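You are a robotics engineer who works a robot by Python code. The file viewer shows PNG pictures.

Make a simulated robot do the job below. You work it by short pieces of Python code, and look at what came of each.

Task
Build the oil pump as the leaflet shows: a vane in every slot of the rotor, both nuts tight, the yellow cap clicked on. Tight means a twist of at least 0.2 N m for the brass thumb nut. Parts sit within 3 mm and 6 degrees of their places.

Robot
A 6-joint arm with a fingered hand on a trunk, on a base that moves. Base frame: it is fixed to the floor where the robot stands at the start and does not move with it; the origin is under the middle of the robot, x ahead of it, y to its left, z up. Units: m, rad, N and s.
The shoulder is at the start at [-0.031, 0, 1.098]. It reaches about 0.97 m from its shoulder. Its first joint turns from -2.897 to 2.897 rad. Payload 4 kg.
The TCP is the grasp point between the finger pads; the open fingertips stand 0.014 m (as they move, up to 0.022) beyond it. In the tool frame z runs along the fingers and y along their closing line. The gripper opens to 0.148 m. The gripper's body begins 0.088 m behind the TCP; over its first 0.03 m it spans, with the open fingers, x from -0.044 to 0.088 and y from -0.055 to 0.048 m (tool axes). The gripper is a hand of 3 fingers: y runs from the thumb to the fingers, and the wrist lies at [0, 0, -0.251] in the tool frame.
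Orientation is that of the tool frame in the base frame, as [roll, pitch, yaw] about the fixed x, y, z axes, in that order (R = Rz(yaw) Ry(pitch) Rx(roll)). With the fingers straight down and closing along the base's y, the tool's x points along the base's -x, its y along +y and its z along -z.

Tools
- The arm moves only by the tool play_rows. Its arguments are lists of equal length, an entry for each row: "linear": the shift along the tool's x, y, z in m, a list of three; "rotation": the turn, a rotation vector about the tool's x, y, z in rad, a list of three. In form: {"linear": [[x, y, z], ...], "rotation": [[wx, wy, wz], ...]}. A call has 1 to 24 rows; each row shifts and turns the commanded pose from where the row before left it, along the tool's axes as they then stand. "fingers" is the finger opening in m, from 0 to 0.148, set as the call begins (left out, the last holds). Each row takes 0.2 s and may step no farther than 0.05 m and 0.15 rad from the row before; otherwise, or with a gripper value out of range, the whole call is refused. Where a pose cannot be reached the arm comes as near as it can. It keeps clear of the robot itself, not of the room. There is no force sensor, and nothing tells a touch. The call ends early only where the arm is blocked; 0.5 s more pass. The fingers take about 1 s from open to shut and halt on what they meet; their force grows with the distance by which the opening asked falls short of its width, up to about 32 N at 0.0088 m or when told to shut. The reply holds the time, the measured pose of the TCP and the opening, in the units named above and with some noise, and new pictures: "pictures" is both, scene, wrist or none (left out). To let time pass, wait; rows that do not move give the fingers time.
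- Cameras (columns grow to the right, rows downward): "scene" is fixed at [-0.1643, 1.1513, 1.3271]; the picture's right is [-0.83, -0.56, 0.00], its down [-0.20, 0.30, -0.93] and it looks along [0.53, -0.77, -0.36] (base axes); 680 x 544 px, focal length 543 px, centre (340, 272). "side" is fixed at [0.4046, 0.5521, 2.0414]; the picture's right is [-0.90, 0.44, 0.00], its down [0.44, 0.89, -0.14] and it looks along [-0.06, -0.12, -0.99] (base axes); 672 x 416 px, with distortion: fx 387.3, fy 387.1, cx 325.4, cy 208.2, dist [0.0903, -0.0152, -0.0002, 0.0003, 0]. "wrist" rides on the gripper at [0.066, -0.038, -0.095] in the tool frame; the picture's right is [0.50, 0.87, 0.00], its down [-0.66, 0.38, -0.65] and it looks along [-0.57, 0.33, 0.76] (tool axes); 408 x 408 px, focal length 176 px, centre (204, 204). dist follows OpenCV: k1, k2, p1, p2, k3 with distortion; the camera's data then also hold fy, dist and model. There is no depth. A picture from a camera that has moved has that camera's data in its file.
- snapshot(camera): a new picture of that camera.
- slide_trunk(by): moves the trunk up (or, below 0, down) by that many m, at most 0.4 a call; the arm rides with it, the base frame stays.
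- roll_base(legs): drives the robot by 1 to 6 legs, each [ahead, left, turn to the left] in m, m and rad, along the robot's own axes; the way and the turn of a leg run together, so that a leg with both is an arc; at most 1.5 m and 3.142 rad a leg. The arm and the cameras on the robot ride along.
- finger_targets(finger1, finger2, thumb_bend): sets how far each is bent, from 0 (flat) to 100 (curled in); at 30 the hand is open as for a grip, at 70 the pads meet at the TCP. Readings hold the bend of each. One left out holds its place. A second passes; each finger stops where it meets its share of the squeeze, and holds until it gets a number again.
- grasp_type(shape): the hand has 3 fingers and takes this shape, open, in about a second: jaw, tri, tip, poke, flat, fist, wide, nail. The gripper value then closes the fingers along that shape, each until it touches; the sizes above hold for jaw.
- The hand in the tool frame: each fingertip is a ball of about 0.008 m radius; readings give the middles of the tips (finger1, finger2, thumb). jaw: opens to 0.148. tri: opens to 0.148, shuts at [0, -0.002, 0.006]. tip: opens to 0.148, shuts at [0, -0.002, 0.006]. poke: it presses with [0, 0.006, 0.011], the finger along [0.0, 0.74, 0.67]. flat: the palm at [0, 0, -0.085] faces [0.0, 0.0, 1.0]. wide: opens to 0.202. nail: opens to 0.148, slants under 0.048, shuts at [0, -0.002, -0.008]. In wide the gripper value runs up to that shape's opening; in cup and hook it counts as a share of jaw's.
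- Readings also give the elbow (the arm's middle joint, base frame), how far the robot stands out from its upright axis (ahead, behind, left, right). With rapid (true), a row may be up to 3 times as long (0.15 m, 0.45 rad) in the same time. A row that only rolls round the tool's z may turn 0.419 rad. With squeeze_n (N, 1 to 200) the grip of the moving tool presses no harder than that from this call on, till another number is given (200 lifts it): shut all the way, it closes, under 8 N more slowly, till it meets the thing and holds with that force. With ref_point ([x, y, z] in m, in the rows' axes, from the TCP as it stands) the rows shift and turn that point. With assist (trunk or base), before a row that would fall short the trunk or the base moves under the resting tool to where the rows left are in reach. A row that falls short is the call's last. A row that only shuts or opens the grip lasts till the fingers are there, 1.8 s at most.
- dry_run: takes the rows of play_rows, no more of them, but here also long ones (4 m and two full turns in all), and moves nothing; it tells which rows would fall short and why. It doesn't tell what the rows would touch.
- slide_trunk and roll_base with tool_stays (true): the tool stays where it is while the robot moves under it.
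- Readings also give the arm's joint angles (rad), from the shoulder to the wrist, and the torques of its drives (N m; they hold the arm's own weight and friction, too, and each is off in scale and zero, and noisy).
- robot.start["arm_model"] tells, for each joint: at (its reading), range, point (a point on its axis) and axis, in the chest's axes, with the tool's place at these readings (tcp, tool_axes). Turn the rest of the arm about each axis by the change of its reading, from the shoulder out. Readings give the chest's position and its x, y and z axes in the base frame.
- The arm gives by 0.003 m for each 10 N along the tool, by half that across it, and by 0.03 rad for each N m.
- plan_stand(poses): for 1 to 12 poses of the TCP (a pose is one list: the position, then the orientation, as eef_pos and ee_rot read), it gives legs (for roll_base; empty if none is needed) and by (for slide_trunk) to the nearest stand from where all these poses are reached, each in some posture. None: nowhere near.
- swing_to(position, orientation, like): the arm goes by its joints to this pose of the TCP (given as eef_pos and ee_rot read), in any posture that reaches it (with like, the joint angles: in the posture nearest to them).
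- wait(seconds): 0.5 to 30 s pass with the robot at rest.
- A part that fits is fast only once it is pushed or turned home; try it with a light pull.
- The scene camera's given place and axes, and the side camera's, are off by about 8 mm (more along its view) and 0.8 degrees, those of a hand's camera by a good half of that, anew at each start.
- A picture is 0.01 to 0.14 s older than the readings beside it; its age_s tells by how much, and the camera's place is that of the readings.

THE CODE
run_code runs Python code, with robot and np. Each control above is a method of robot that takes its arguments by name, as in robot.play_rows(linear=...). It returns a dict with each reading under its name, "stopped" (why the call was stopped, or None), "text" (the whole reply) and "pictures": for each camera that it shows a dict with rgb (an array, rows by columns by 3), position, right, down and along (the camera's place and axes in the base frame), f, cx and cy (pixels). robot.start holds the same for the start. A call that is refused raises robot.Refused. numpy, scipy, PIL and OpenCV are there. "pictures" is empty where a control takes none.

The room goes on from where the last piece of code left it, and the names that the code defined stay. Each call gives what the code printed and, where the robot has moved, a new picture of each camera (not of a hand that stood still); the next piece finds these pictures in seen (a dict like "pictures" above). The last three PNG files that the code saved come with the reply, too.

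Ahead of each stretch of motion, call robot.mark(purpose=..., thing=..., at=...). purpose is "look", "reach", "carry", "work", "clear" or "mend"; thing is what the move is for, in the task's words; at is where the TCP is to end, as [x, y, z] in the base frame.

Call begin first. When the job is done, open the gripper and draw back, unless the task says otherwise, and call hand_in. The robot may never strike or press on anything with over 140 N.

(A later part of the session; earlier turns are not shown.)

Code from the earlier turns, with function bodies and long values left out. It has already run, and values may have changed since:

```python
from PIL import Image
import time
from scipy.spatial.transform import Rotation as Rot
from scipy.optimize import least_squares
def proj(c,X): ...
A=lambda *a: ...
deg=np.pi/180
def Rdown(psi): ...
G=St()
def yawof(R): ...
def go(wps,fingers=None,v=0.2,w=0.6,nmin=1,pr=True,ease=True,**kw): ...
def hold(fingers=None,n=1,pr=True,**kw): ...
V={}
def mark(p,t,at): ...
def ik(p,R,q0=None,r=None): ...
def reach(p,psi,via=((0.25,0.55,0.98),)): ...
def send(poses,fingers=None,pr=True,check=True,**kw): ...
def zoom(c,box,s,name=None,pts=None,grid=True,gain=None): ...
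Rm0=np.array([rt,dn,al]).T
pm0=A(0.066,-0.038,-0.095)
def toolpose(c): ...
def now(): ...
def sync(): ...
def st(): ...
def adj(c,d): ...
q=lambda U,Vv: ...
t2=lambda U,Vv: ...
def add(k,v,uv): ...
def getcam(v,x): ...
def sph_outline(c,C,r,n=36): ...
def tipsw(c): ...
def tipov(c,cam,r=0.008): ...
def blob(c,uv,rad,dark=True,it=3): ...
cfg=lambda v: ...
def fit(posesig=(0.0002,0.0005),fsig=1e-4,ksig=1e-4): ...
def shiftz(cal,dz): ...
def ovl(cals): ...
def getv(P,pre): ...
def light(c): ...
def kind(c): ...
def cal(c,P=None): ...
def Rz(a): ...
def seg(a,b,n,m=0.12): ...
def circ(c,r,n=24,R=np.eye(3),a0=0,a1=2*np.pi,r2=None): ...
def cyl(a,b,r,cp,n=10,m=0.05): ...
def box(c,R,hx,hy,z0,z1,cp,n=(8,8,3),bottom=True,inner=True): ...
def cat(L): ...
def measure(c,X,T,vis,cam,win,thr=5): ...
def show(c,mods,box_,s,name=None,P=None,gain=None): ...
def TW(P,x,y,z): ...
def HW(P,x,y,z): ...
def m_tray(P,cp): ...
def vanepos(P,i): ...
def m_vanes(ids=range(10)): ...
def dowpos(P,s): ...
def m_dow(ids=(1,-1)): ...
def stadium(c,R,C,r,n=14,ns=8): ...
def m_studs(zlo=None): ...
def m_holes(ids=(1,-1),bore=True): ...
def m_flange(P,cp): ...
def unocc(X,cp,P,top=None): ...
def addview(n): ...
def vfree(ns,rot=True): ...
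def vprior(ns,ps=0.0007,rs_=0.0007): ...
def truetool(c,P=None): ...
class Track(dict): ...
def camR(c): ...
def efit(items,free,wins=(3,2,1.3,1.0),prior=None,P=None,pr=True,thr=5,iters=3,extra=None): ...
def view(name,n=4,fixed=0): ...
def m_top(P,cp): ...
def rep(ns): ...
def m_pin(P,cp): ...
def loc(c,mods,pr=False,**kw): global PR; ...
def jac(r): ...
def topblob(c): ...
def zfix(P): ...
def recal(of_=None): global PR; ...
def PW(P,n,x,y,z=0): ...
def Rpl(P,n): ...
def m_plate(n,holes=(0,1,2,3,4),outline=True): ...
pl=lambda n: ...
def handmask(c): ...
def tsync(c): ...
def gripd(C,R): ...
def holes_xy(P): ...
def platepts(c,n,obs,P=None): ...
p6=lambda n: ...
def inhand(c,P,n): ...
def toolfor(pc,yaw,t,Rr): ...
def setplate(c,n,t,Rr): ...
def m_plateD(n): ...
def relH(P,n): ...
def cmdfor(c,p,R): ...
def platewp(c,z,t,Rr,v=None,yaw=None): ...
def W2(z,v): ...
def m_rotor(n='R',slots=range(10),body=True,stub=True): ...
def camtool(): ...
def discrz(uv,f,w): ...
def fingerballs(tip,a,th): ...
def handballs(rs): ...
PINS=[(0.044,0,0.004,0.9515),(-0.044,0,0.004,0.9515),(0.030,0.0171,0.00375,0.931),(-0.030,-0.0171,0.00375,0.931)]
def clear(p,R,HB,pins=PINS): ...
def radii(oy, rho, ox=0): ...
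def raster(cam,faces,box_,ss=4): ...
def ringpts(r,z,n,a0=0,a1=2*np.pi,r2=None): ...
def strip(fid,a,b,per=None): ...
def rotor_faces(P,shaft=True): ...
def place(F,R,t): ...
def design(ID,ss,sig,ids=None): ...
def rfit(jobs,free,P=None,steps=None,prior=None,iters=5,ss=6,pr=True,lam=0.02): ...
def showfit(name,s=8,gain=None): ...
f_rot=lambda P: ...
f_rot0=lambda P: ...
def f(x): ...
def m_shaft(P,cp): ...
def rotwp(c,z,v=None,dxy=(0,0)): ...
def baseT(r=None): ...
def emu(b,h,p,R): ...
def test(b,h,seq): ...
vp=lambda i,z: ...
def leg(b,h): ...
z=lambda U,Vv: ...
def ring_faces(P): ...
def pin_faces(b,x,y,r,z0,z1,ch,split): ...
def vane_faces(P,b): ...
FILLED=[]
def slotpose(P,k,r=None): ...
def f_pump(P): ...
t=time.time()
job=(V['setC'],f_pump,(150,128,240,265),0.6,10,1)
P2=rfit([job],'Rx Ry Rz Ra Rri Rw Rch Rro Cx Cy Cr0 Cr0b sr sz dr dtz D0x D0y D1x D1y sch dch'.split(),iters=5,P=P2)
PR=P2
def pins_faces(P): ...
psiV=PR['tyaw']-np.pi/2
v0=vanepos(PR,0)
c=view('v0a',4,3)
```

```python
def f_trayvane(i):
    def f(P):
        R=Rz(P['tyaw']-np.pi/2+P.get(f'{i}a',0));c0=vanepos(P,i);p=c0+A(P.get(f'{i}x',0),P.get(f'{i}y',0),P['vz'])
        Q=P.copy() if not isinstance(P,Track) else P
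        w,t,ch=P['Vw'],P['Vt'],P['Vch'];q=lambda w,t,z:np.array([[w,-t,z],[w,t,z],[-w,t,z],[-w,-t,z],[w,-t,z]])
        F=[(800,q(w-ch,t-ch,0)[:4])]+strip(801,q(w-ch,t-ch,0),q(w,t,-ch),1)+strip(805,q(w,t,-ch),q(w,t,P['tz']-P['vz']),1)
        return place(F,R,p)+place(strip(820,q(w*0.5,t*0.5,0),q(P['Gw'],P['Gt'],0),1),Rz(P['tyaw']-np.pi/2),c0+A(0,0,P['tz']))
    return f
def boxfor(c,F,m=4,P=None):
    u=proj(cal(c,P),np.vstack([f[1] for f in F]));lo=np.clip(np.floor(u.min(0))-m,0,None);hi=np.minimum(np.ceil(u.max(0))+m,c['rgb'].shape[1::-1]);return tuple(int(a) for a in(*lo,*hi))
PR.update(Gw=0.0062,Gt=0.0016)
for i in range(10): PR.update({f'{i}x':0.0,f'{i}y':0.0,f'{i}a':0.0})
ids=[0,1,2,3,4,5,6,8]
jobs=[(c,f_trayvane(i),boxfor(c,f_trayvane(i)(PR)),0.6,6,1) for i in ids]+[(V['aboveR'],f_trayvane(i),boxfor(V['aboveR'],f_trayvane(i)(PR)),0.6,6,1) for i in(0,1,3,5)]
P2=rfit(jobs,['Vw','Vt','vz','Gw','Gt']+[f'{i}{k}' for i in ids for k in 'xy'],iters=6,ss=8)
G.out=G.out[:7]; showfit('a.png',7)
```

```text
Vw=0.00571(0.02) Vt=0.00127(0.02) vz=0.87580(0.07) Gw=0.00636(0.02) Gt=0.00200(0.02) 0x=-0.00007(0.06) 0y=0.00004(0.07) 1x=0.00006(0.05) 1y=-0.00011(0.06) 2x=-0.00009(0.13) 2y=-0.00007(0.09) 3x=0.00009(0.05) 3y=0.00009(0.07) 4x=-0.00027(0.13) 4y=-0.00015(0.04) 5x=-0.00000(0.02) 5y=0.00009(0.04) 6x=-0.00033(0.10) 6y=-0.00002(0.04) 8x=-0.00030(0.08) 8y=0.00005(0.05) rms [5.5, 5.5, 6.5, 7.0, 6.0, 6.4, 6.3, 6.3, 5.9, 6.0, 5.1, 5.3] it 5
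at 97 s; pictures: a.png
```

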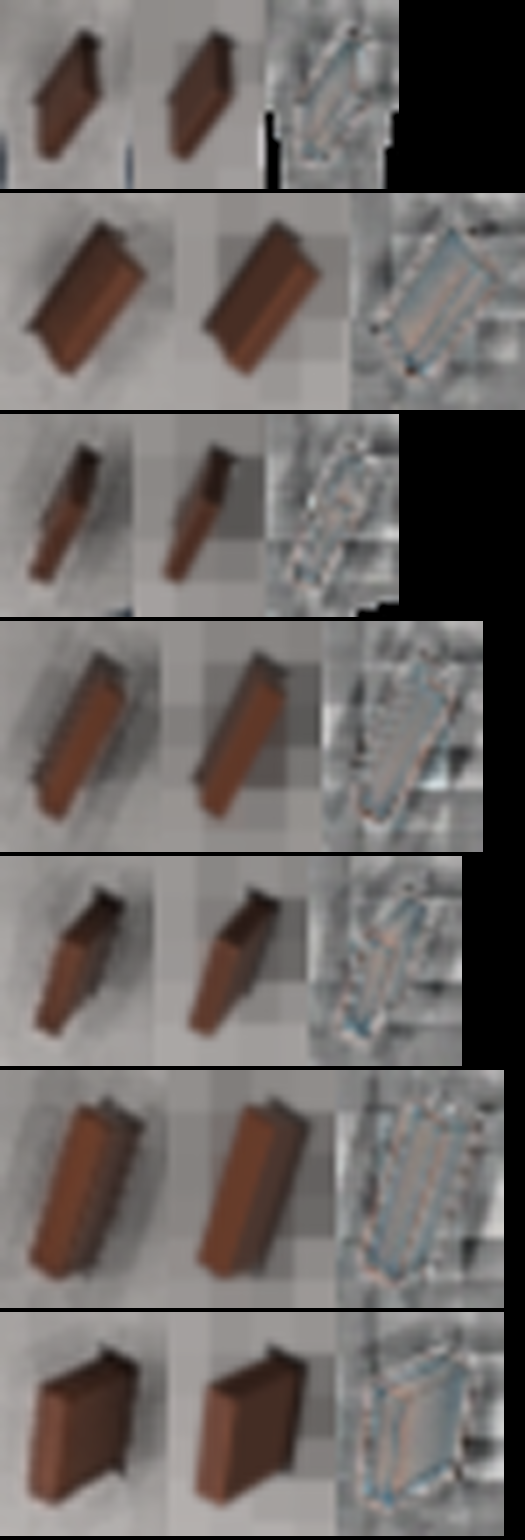

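```python
PR.update({k:P2[k] for k in('Vw','Vt','vz','Gw','Gt')})
go([cmdfor(c,v0+A(0,0,0.878),Rdown(psiV))],v=0.05); st()
c=view('v0b',4,0); p_,R_=loc(c,[m_tray,m_vanes()]); print('vane in tool',(R_.T@(v0+A(0,0,PR['vz'])-p_)*1000).round(2))
zoom(c,(175,160,240,225),12,'a.png')
```

```text
t=97.9 pos=[0.1687 0.4971 0.8771] yaw=18.91 meas-cmd(mm)=[-2.2   0.28  0.12] rot(deg)=[ 0.06 -0.28  0.02] open=0.0176 j=[-0.489, 0.251, 0.0, 2.349, -0.192, 0.407, 2.243] stop=None
  cam-tool [0.1698 0.4964 0.8759] yaw 18.90 tilt [0.35 0.13] true-cmd mm [-1.05 -0.44 -1.11] deg [-0.02 -0.33  0.01] tips [[0.0145, 0.0077, 0.0056], [-0.0139, 0.0078, 0.0057], [0.0001, -0.0154, 0.0061]] tq [-0.64, -11.51, 0.58, -2.32, -0.22, -0.32, -0.22]
v0b [0.169  0.4971 0.8775] cam [ 0.89 -0.73 -1.66] eef [-0.26 -0.01 -0.43] cmd [ 1.94 -0.29 -0.55] tilt [0.32 0.11] yaw 18.89
vane in tool [0.22 0.7  1.73]
at 98 s; pictures: scene, wrist, side, a.png
```

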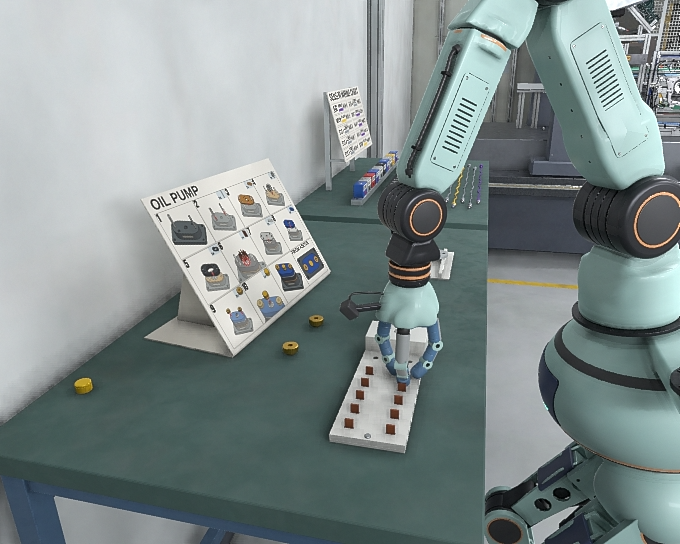

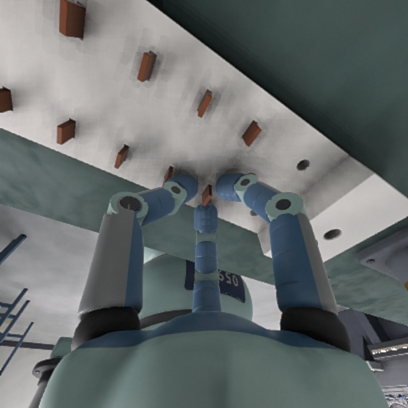

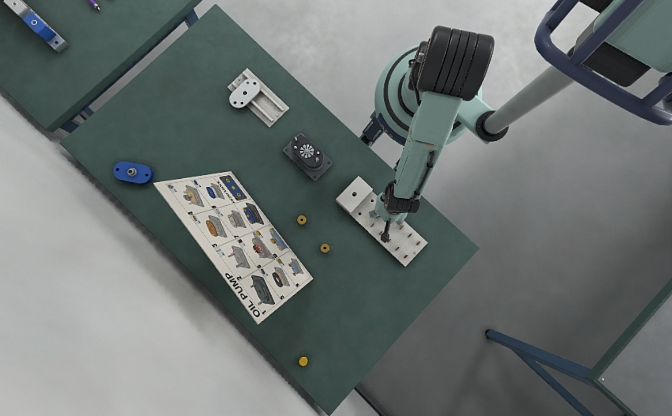

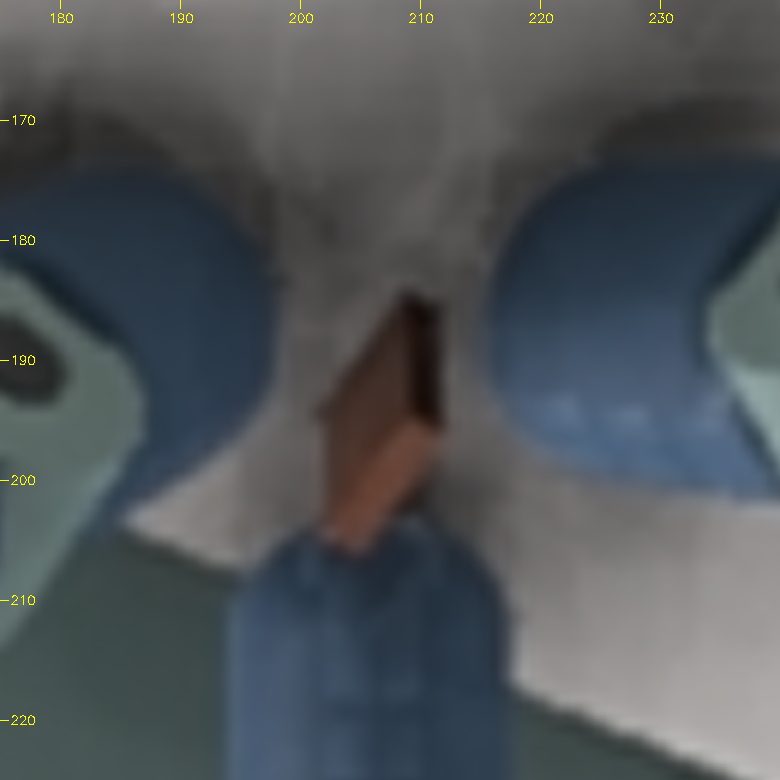

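```python
hold(fingers=0.0,squeeze_n=4); st(); print(G.r['bend'])
c=view('v0c',4,0); c2=view('v0c2',2,0); print(np.abs(c['f32']-c2['f32'])[170:215,185:230].mean())
zoom(c2,(175,160,240,225),12,'a.png')
```

```text
t=99.0 pos=[0.1691 0.4967 0.877 ] yaw=18.91 meas-cmd(mm)=[-1.8  -0.12  0.02] rot(deg)=[ 0.06 -0.28  0.02] open=0.0048 j=[-0.487, 0.251, 0.0, 2.349, -0.192, 0.407, 2.243] stop=None
  cam-tool [0.1702 0.4959 0.8758] yaw 18.90 tilt [0.34 0.09] true-cmd mm [-0.66 -0.9  -1.17] deg [-0.06 -0.33  0.01] tips [[0.0078, 0.0051, 0.0058], [-0.0078, 0.0051, 0.0053], [-0.0002, -0.0101, 0.0061]] tq [-1.33, -11.22, 0.44, -2.63, -0.07, -0.34, -0.18]
[69.0, 69.0, 69.0]
4.646502057613168
at 99 s; pictures: scene, wrist, side, a.png
```

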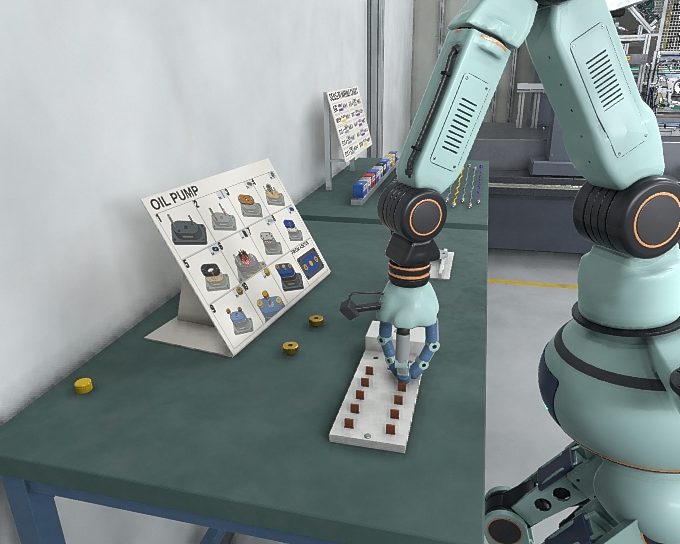

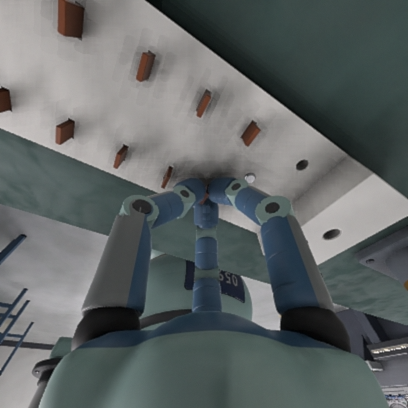

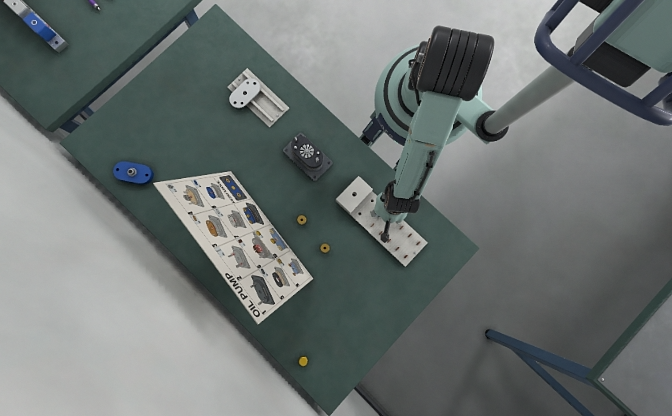

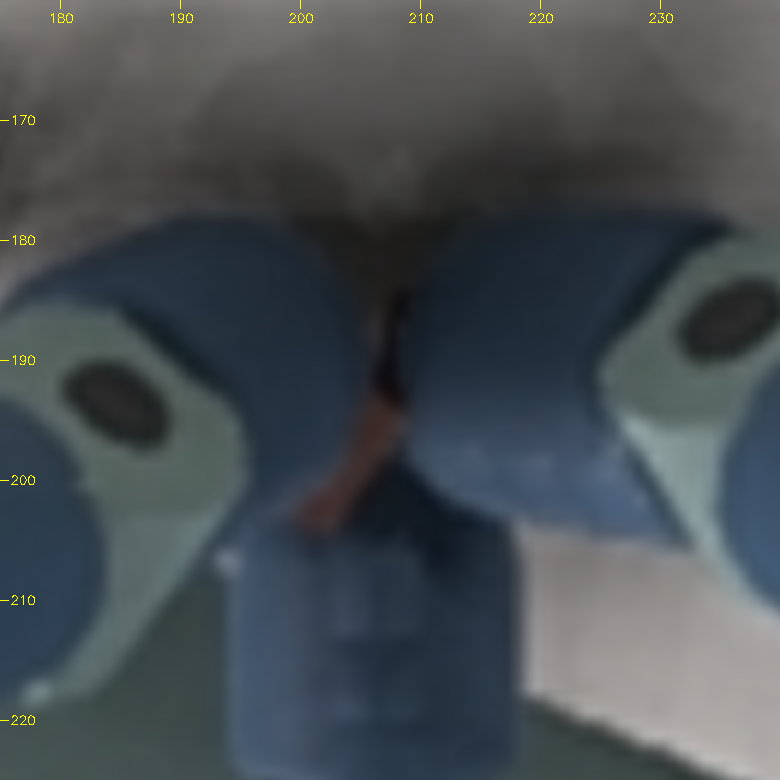

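```python
mark('carry','first vane',slotpose(PR,3)[0]+A(0,0,0.014))
go([(G.p+A(0,0,0.010),None,0.03),(G.p+A(0,0,0.030),None,0.07)]); st(); print(G.r['bend'])
c=view('v0d',6,6); p_,R_=loc(c,[m_tray,m_vanes(range(1,10))])
o1=zoom(c,(185,168,230,213),14,gain=(0,200)); o2=zoom(c['S'],(390,350,420,380),21)
Image.fromarray(np.hstack([o1,o2])).save('a.png')
```

```text
t=100.5 pos=[0.1694 0.4966 0.9077] yaw=18.91 meas-cmd(mm)=[-1.5  -0.22  0.72] rot(deg)=[ 0.04 -0.22  0.02] open=0.0047 j=[-0.494, 0.169, 0.0, 2.339, -0.161, 0.496, 2.213] stop=None
  cam-tool [0.1691 0.4953 0.9074] yaw 18.89 tilt [0.44 0.13] true-cmd mm [-1.82 -1.52  0.4 ] deg [-0.01 -0.42 -0.  ] tips [[0.0078, 0.005, 0.0045], [-0.0084, 0.0054, 0.005], [-0.0002, -0.0101, 0.0061]] tq [-1.05, -10.03, 0.52, -3.45, -0.13, -0.22, -0.16]
[70.0, 69.0, 69.0]
v0d [0.169  0.4964 0.9077] cam [ 0.04 -1.07 -0.27] eef [0.36 0.23 0.04] cmd [ 1.86  0.45 -0.68] tilt [0.41 0.14] yaw 18.88
at 100 s; pictures: scene, wrist, side, a.png
```

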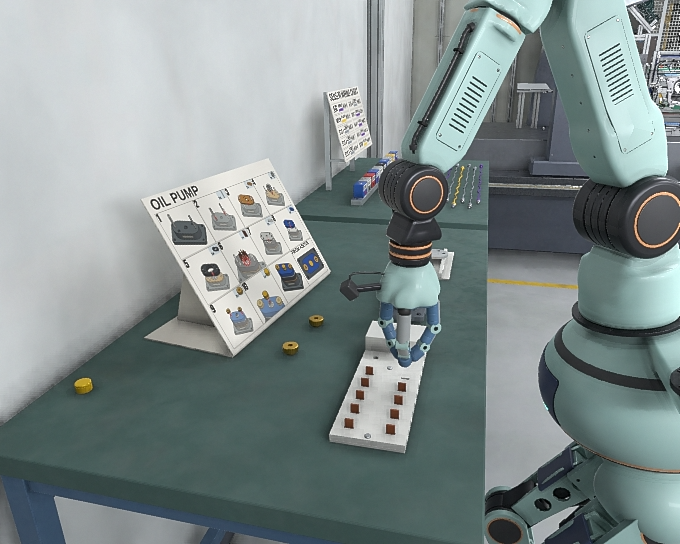

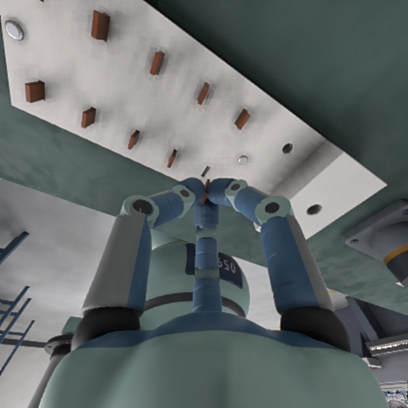

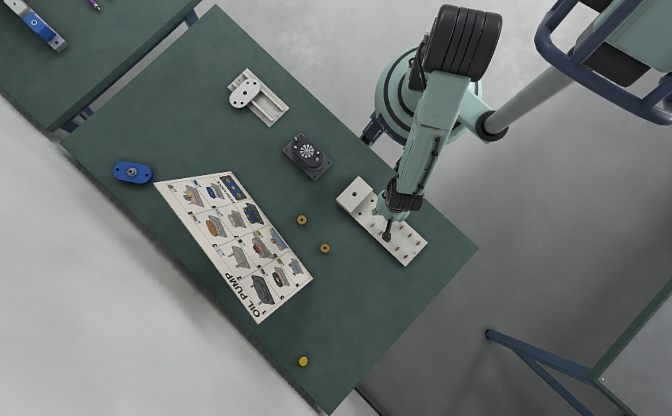

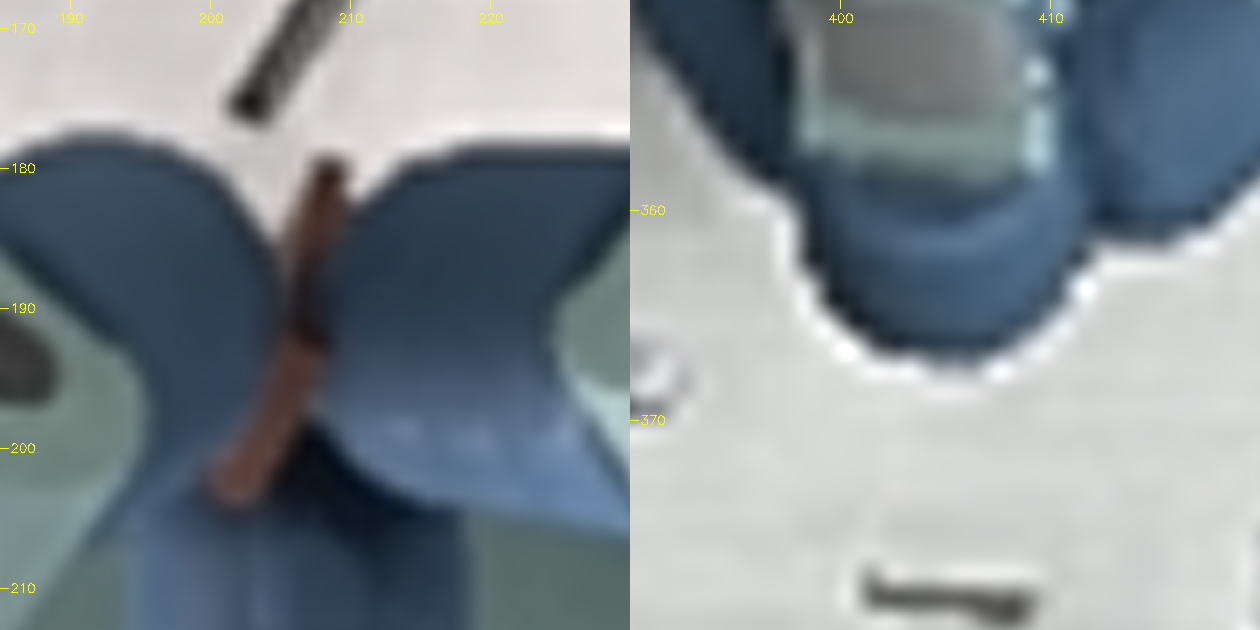

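```python
im=c['f32']
print(im[198,204],im[181,208],im[190,197],im[185,218],im[174,212],im[210,205])
def unmix(c):
    B=np.array([[0.75,0.43,0.34],[0.38,0.54,0.75],[0.59,0.575,0.565]]).T
    return c['f32']@np.linalg.inv(B).T
U=unmix(c)
o=[zoom({'f32':np.repeat(U[...,k:k+1],3,2)},(192,172,222,210),14,gain=g) for k,g in enumerate([(-10,110),(-10,150),(-20,300)])]
Image.fromarray(np.hstack(o)).save('a.png')
def vane_from_pts(Aa,Bb,Cc,z0=0.0017,h=None):
    ct=camtool()
    def f(x):
        R=Rot.from_rotvec(x[3:6]).as_matrix();t=x[:3];hh=x[6];w=PR['Vw']
        return np.r_[(proj(ct,np.array([t+R@A(w,0,hh),t+R@A(w,0,0),t+R@A(-w,0,0)]))-np.array([Aa,Bb,Cc])).ravel()/0.25,(x[2]-z0)/0.0004,x[4]/0.03,x[0]/0.001,(hh-(h or 0.0215))/(0.0001 if h else 0.002)]
    s=least_squares(f,[0,0,z0,0,0,0,0.0215],x_scale=0.001);x=s.x;R=Rot.from_rotvec(x[3:6]).as_matrix()
    print('top mm',(x[:3]*1000).round(2),'rot deg',(x[3:6]/deg).round(1),'h',x[6].round(4),'bottom mm',((x[:3]+R@A(0,0,x[6]))*1000).round(2),s.fun.round(1));return x
vane_from_pts((208.8,179.2),(206.9,192.5),(201.6,203.7))
```

```text
[65.     46.8333 43.5   ] [47.3333 32.     27.8333] [38.8333 52.1667 66.5   ] [34.8333 47.5    60.3333] [174.8333 171.     168.3333] [46.     60.3333 77.1667]
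top mm [ 0.85 -2.32  1.76] rot deg [-6.5 -1.1 -9.3] h 0.021 bottom mm [ 0.64  0.09 22.65] [ 0.  -0.  -0.2  0.6  0.1 -0.4  0.2 -0.6  0.8 -0.2]
at 100 s; pictures: a.png
```

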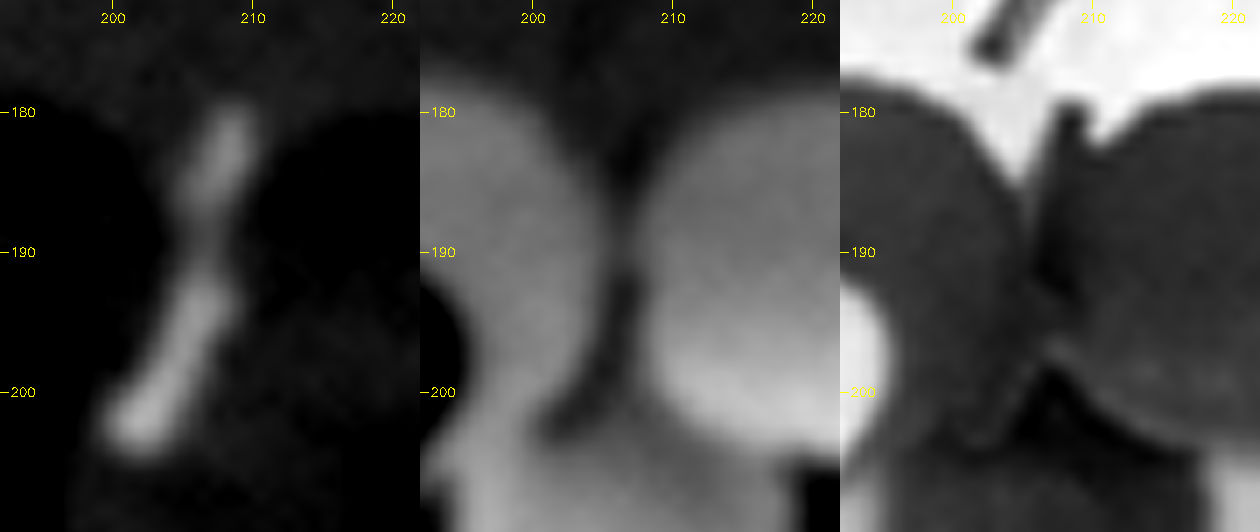

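```python
def split(c):
    f=c['f32'];Y=f@A(0.299,0.587,0.114);a=dict(c);b=dict(c);a['f32']=np.repeat(Y[...,None],3,2);b['f32']=(f-Y[...,None])*4+128
    return a,b
def sphere_faces(b,C,r,axis,n=24,m=12):
    """ball with its pole toward axis; few colour patches"""
    z=axis/np.linalg.norm(axis);x=np.cross(z,[0,0,1.]);x/=np.linalg.norm(x);R=np.c_[x,np.cross(z,x),z];F=[]
    th=np.r_[0.02,np.linspace(0.5,1.75,6)]
    for j in range(len(th)-1):
        a=ringpts(r*np.sin(th[j]),r*np.cos(th[j]),n)@R.T+C;c_=ringpts(r*np.sin(th[j+1]),r*np.cos(th[j+1]),n)@R.T+C
        F+=strip(b+(12 if j>=2 else 0),a,c_,2)
    return F
def f_hand(P,tips=True):
    """vane and fingertips in the tool frame (z down)"""
    R=Rot.from_rotvec([P['Vrx'],P['Vry'],0]).as_matrix()@Rz(P['Va']);t=A(P['Vx'],P['Vy'],P['Vz'])
    w,tt,h=P['Vw'],P['Vt'],P['Vh'];q=lambda z:np.array([[w,-tt,z],[w,tt,z],[-w,tt,z],[-w,-tt,z],[w,-tt,z]])
    F=[(900,q(0)[:4])]
    for j in range(3): F+=strip(905+5*j,q(h*j/3),q(h*(j+1)/3),1)
    F=place(F,R,t)
    if tips:
        for i,n in enumerate('EFG'):
            C=A(P[n+'x'],P[n+'y'],P[n+'z']);F+=sphere_faces(1000+30*i,C,P[n+'r'],CT['position']-C)
    return F
CT=camtool()
def intool(c):
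    o=dict(c);o.update(position=pm0,right=Rm0[:,0],down=Rm0[:,1],along=Rm0[:,2],name=None);return o
def settips(P,c):
    tp=np.array(c['r']['fingertips'])
    for n,t_ in zip('EFG',tp):
        e=t_*A(1,1,0);e/=np.linalg.norm(e);C=t_+e*0.0008;P.update({n+'x':C[0],n+'y':C[1],n+'z':0.0052,n+'r':0.0092})
PR.update(Vx=0.0008,Vy=-0.0023,Vz=0.0018,Vrx=-6.5*deg,Vry=0,Va=-7*deg,Vh=0.0211); settips(PR,c)
BX=(197,176,215,208); ones=np.ones((BX[3]-BX[1],BX[2]-BX[0]),bool)
Yc,Cc=split(intool(c))
jobs=[(Yc,f_hand,BX,0.55,40,1,ones),(Cc,f_hand,BX,1.0,40,1,ones)]
t=time.time()
P2=rfit(jobs,'Ex Ey Er Gx Gy Gr'.split(),iters=5,ss=8)
pri={'Vz':(0.0018,0.0003),'Vry':(0,0.03),'Vx':(0.0003,0.001)}
P2=rfit(jobs,'Vx Vy Vz Vrx Vry Va Vh Ex Ey Er Gx Gy Gr'.split(),iters=10,ss=8,P=P2,prior=pri,steps={'Va':0.025});print(time.time()-t)
def vrep(P):
    R=Rot.from_rotvec([P['Vrx'],P['Vry'],0]).as_matrix()@Rz(P['Va']);t=A(P['Vx'],P['Vy'],P['Vz'])
    print('top mm',(t*1000).round(2),'rx ry yaw',(A(P['Vrx'],P['Vry'],P['Va'])/deg).round(1),'bottom mm',((t+R@A(0,0,P['Vh']))*1000).round(2));return t,R
vrep(P2);showfit('a.png',16)
```

```text
Ex=0.00960(0.10) Ey=0.00576(0.13) Er=0.00968(0.11) Gx=0.00017(0.12) Gy=-0.01227(0.16) Gr=0.01009(0.15) rms [10.2, 3.2] it 4
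Vx=0.00111(0.15) Vy=-0.00241(0.10) Vz=0.00094(0.17) Vrx=-0.12319(7.77) Vry=-0.01693(18.00) Va=-0.15069(10.74) Vh=0.02139(0.59) Ex=0.00976(0.08) Ey=0.00596(0.14) Er=0.00985(0.11) Gx=0.00042(0.11) Gy=-0.01239(0.13) Gr=0.01006(0.13) rms [8.8, 2.4] it 7
58.53341794013977
top mm [ 1.11 -2.41  0.94] rx ry yaw [-7.1 -1.  -8.6] bottom mm [ 0.75  0.22 22.16]
at 100 s; pictures: a.png
```

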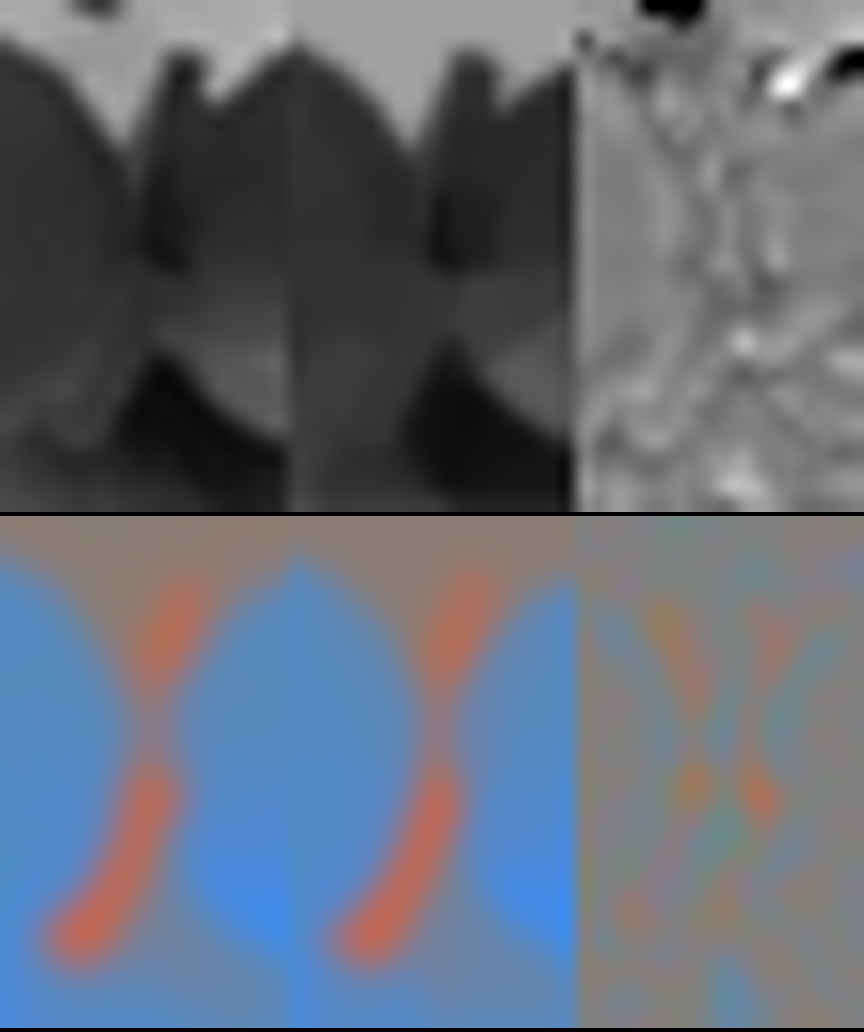

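```python
PR=P2
PR['Vz']=0.0013; PR['Vx']=0.0009; PR['Vy']=-0.0023
tV,RV=vrep(PR)
def ringr(P,k):
    a=P['Ra']+k*np.pi/5-P['Ca'];e=A(np.cos(P['Ra']+k*np.pi/5),np.sin(P['Ra']+k*np.pi/5),0)
    return 1/np.hypot(np.cos(a)/P['Cr0'],np.sin(a)/P['Cr0b'])+e@(PW(P,'C',0,0)-PW(P,'R',0,0))
def vanetool(k,side,h,P=None,r=None,lat=0):
    """tool pose that puts the held vane's lower edge h above slot k; side=+1: tool x points outward"""
    P=P or PR;r=r or min((0.0091+ringr(P,k))/2,0.0157);p,R=slotpose(P,k,r);p=p+R[:,1]*lat
    Rv=Rdown(yawof(R)+(0 if side>0 else np.pi));Rt=Rv@RV.T
    return p+A(0,0,h)-Rt@(tV+RV@A(0,0,P['Vh'])),Rt
print([round(ringr(PR,k)*1000,2) for k in range(10)])
def clearW(p,R,rs_):
    M=Rz(PR['hyaw']).T;return clear(M@(p-HW(PR,0,0,0)),M@R,handballs(rs_))
p,R=vanetool(3,-1,-0.008);print(p,yawof(R)/deg,clearW(p,R,[0.009,0.009,0.01]),clearW(p,R,[0.015]*3))
tsync(c)
p,R=vanetool(3,-1,0.005)
go([(G.p+A(0.01,-0.02,0.045),None),((p[0]-0.03,p[1]+0.07,0.985),R),((p[0],p[1],0.975),R),(p,R,0.05)]); st()
c=view('v0e',6,4)
loc(c,[m_flange,m_plate('C',())])
o1=show(c,[m_rotor(body=False),m_flange],(150,115,270,225),7); 
Image.fromarray(o1).save('a.png')
o1=zoom(c,(185,165,230,210),14,gain=(0,200)); o2=zoom(c['S'],(398,255,428,285),21)
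Image.fromarray(np.hstack([o1,o2])).save('b.png')
```

```text
top mm [ 0.9 -2.3  1.3] rx ry yaw [-7.1 -1.  -8.6] bottom mm [ 0.54  0.33 22.52]
[np.float64(23.84), np.float64(22.93), np.float64(21.48), np.float64(21.22), np.float64(22.27), np.float64(23.09), np.float64(22.21), np.float64(21.07), np.float64(21.28), np.float64(22.78)]
[0.2911 0.2194 0.933 ] 28.69614084287702 0.0049080713508444455 0.0021211173676144966
t=103.4 pos=[0.2915 0.2197 0.945 ] yaw=28.65 meas-cmd(mm)=[ 0.39  0.31 -1.03] rot(deg)=[-0.01  0.31 -0.05] open=0.0063 j=[0.501, 0.145, 0.0, 2.218, 0.274, 0.73, 0.702] stop=None
  cam-tool [0.2935 0.2203 0.945 ] yaw 28.65 tilt [-2.81  6.64] true-cmd mm [ 2.35  0.92 -1.06] deg [-0.    0.28 -0.04] tips [[0.008, 0.0038, 0.0052], [-0.0084, 0.0054, 0.005], [-0.0002, -0.0094, 0.005]] tq [0.19, -11.23, 0.64, -3.8, -0.07, -0.22, -0.1]
v0e [0.2924 0.2198 0.9453] cam [ 1.04  0.49 -0.38] eef [-0.91 -0.12 -0.34] cmd [-1.3  -0.43  0.68] tilt [-2.82  6.63] yaw 28.64
at 103 s; pictures: scene, wrist, side, a.png, b.png
```

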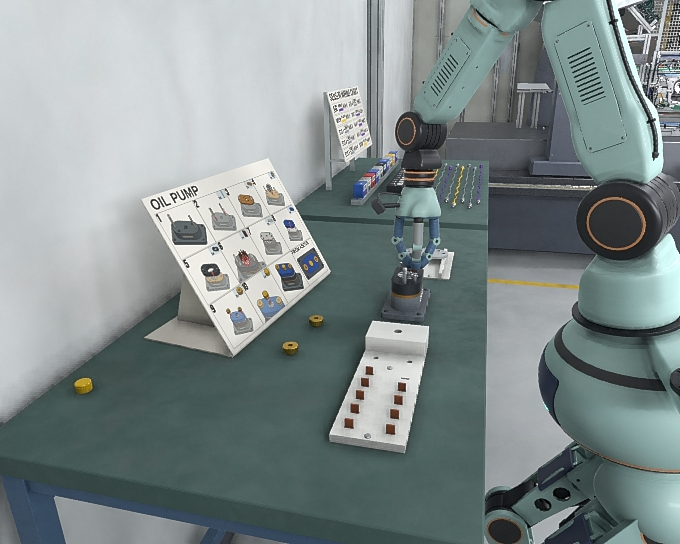

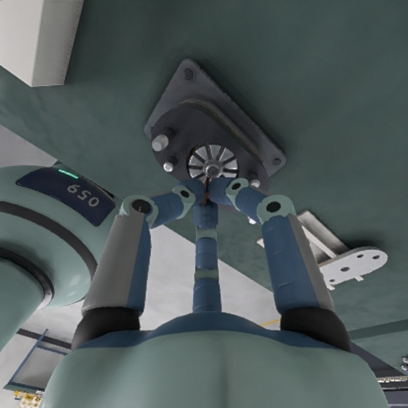

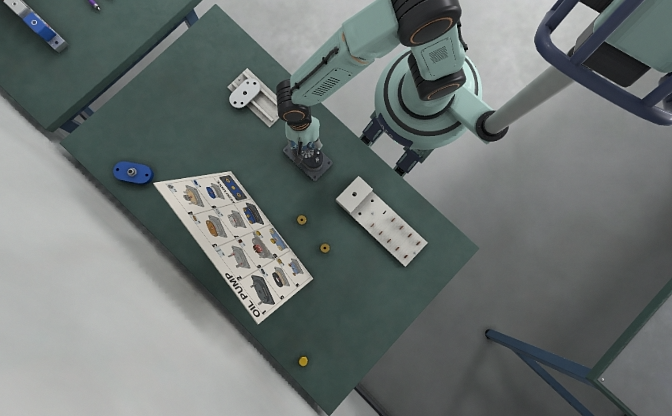

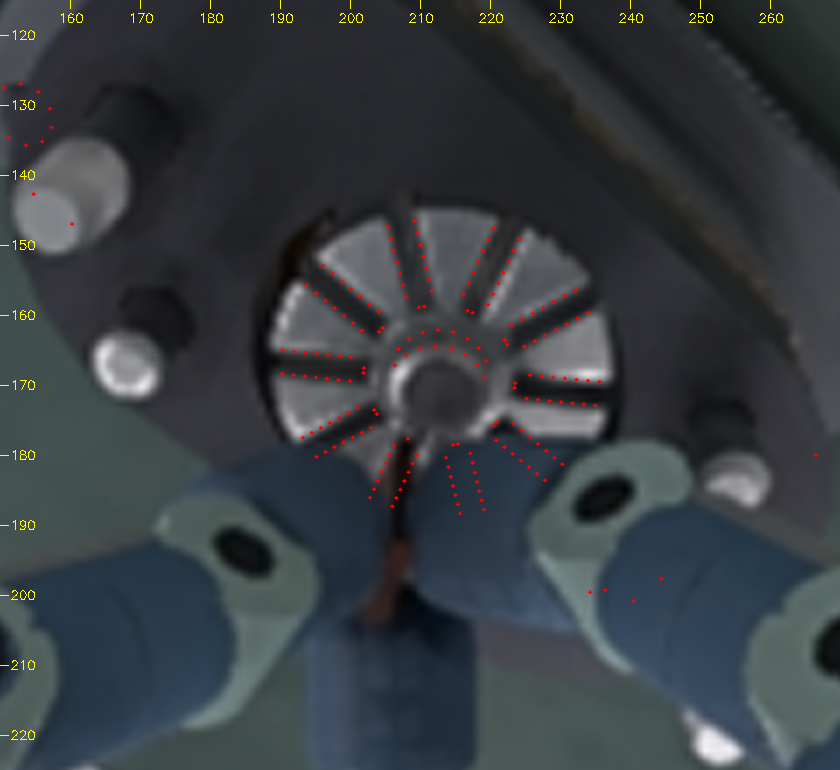

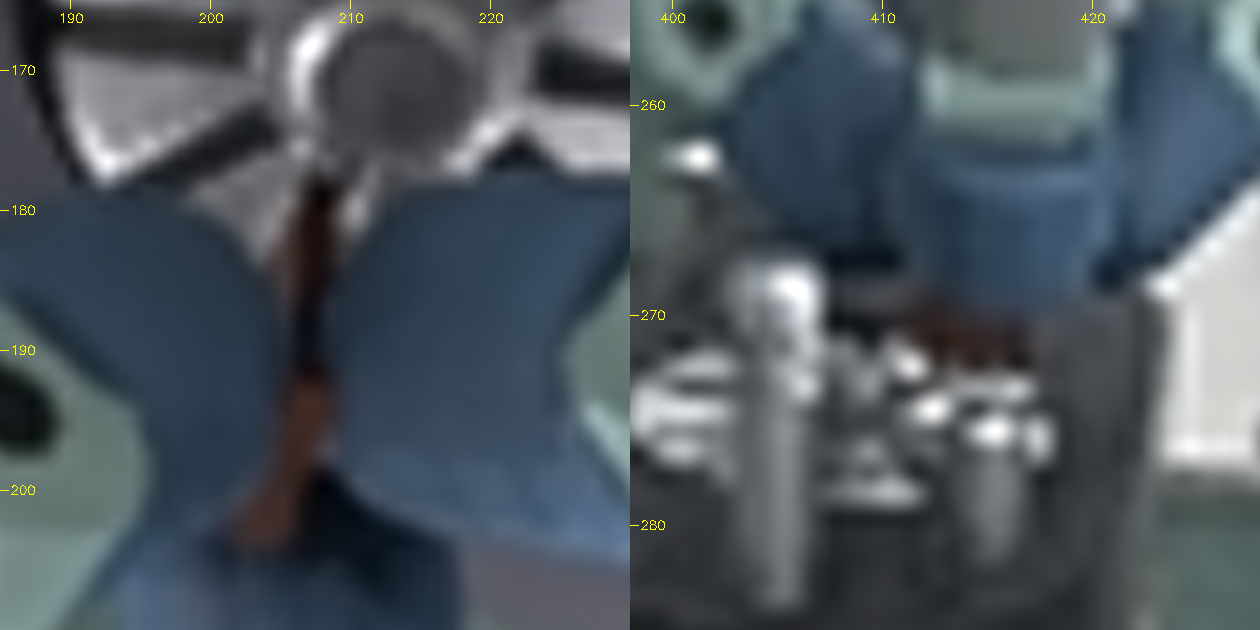

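```python
ec=A(np.cos(-30*deg),np.sin(-30*deg),0)
tV=ec*0.004+A(0,0,0.0013); RV=Rz(-30*deg)
for k in range(10):
    p,R=vanetool(k,-1,-0.008);print(k*36,round(yawof(R)/deg,1),round(clearW(p,R,[0.009,0.009,0.009])*1000,1),round(clearW(p,R,[0.014]*3)*1000,1),'j7',ik(p,R)[0][6].round(2))
for i in range(10): print(i,[ik(vanepos(PR,i)+A(0,0,0.878),Rdown(y*deg),[-0.5,0.25,0,2.3,-0.2,0.4,j])[0][6].round(2) for y,j in((-10.6,2.7),(169.4,-0.4))])
p,R=vanetool(3,-1,0.008)
go([cmdfor(c,p,R)],w=0.35,squeeze_n=8); st()
c=view('v0f',4,0)
G.r=robot.wait(seconds=0.7); c2=view('v0g',4,0); print(G.r['fingertips'])
o1=zoom(c,(190,168,222,210),16,gain=(0,200)); o2=zoom(c2,(190,168,222,210),16,gain=(0,200))
Image.fromarray(np.hstack([o1,o2])).save('b.png')
```

```text
0 -100.6 -9.6 -9.4 j7 3.26
36 -64.6 -8.8 -8.8 j7 2.6
72 -28.6 4.6 4.1 j7 1.93
108 7.4 3.8 2.7 j7 1.27
144 43.4 2.9 0.9 j7 0.62
180 79.4 -9.6 -9.4 j7 -0.0
216 115.4 -8.9 -9.0 j7 -0.6
252 151.4 5.0 3.8 j7 -1.19
288 -172.6 3.8 2.7 j7 -1.79
324 -136.6 2.8 0.8 j7 3.89
0 [np.float64(2.74), np.float64(-0.41)]
1 [np.float64(2.62), np.float64(-0.52)]
2 [np.float64(2.83), np.float64(-0.31)]
3 [np.float64(2.71), np.float64(-0.43)]
4 [np.float64(2.91), np.float64(-0.23)]
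5 [np.float64(2.79), np.float64(-0.35)]
6 [np.float64(2.98), np.float64(-0.16)]
7 [np.float64(2.86), np.float64(-0.29)]
8 [np.float64(3.04), np.float64(-0.1)]
9 [np.float64(2.91), np.float64(-0.23)]
t=105.3 pos=[0.2868 0.2202 0.9484] yaw=7.96 meas-cmd(mm)=[ 0.54  1.08 -1.62] rot(deg)=[0.13 0.27 0.49] open=0.005 j=[0.428, 0.087, 0.0, 2.276, 0.108, 0.641, 1.265] stop=None
  cam-tool [0.2882 0.2201 0.9487] yaw 7.91 tilt [ 0.04 -0.08] true-cmd mm [ 1.96  0.94 -1.3 ] deg [0.02 0.23 0.43] tips [[0.0081, 0.004, 0.0048], [-0.0082, 0.0053, 0.0052], [-0.0002, -0.0094, 0.005]] tq [0.43, -10.14, 0.55, -4.22, -0.22, -0.22, -0.17]
[[0.0081, 0.004, 0.0048], [-0.0082, 0.0053, 0.0052], [-0.0002, -0.0094, 0.005]]
at 106 s; pictures: scene, wrist, side, b.png
```

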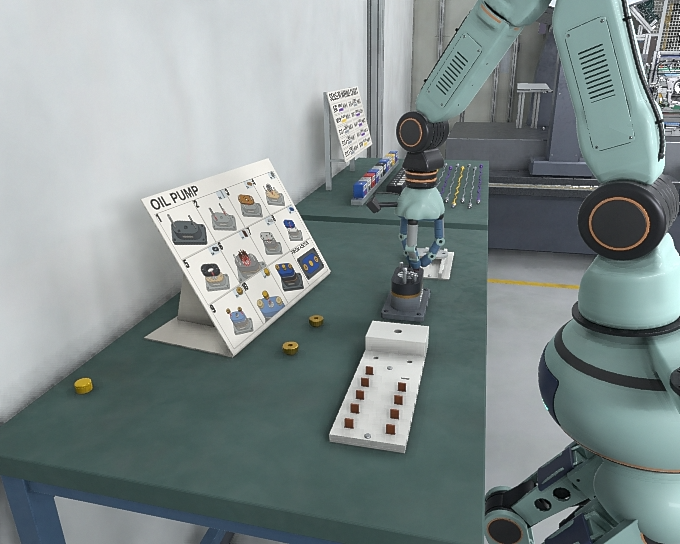

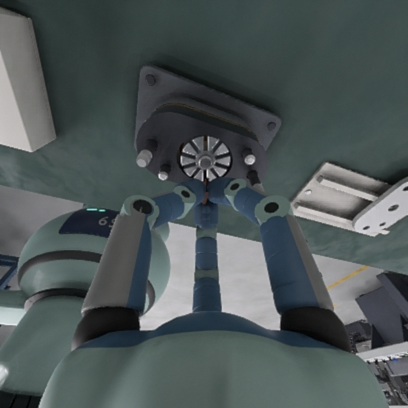

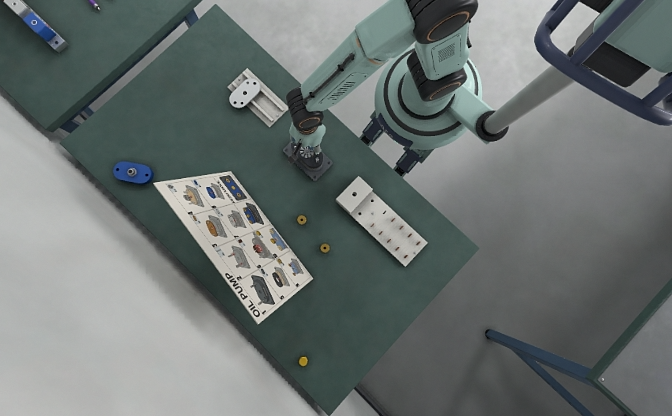

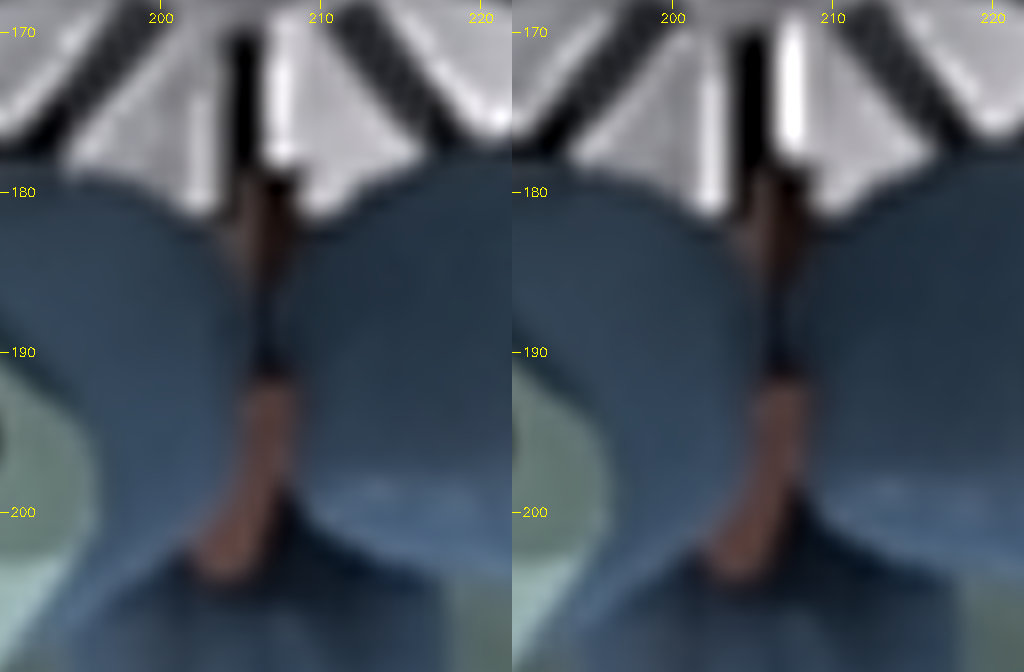

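```python
def viewtool(c,P): return toolpose(adj(light(c),getv(P,c['name']+'_')))
def pumpbox(c,P=None,rad=0.05):
    P=P or PR;u=proj(cal(c,P),np.vstack([ringpts(0.026,0,16)+PW(P,'R',0,0)]+[HW(P,x,y,z)+d for x,y,r,z in PINS for d in ringpts(0.005,0,6)]))
    lo=np.clip(np.floor(u.min(0))-2,0,None);hi=np.minimum(np.ceil(u.max(0))+2,(408,300));return tuple(int(a) for a in(*lo,*hi))
def locpump(c,extra=(),iters=4,pr=True,prior=None):
    global PR
    n=c['name'];PR=efit([(c,m_flange)],vfree([n]),prior=vprior([n],0.0006,0.0004),wins=(2,1.2,1),pr=False)
    fr=vfree([n],False)+list(extra);pri={k:(PR[k],0.0003) for k in vfree([n],False)};pri.update(prior or {})
    PR=rfit([(c,f_pump,pumpbox(c),0.6,10,1)],fr,iters=iters,prior=pri,ss=4,pr=pr,steps={k:0.0002 for k in vfree([n],False)});rep([n])
def fitvane(c,bg=None,free='Vx Vy Vz Vrx Vry Va'.split(),pri=None,iters=8,tips=True):
    global PR
    p_,R_=viewtool(c,PR);B=[]
    if bg:
        u0=A(206,186);cam=cal(c)
        for i,v in bg(PR):
            u=proj(cam,v)
            if (u.max(0)>BX[:2]).all() and (u.min(0)<BX[2:]).all(): B.append((i,v))
    fn=lambda P:place(f_hand(P),R_,p_)+B
    Yc,Cc=split(c);jobs=[(Yc,fn,BX,0.55,40,1,ones),(Cc,fn,BX,1.0,40,1,ones)]
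    PR=rfit(jobs,list(free)+('Ex Ey Gx Gy'.split() if tips else []),iters=iters,ss=8,prior=pri,steps={'Va':0.025})
    return vrep(PR)
t=time.time();c=V['v0g']
locpump(c,['Ra']); showfit('a.png',4); print(time.time()-t)
PR.update(Vx=0.0014,Vy=-0.0013,Vz=0.0012,Vrx=-2*deg,Vry=0,Va=-17*deg)
tV,RV=fitvane(c,f_pump,pri={'Vz':(0.0013,0.0003),'Vry':(0,0.03)}); showfit('b.png',16); print(time.time()-t)
```

```text
v0g_0=0.00029(0.01) v0g_1=0.00065(0.02) v0g_2=0.00004(0.05) Ra=1.90610(1.30) rms [10.8] it 3
v0g [0.2881 0.2193 0.9493] cam [ 0.23  0.56 -0.4 ] eef [-1.18  0.78 -0.6 ] cmd [-1.83 -0.2   0.72] tilt [ 0.06 -0.08] yaw 7.98
14.907562255859375
Vx=0.00190(0.17) Vy=-0.00160(0.09) Vz=0.00079(0.13) Vrx=-0.03685(7.80) Vry=-0.01962(8.98) Va=-0.31396(13.26) Ex=0.00997(0.07) Ey=0.00545(0.08) Gx=0.00033(0.06) Gy=-0.01139(0.09) rms [9.2, 3.2] it 7
top mm [ 1.9  -1.6   0.79] rx ry yaw [ -2.1  -1.1 -18. ] bottom mm [ 1.48 -0.81 22.16]
56.13176226615906
at 106 s; pictures: a.png, b.png
```

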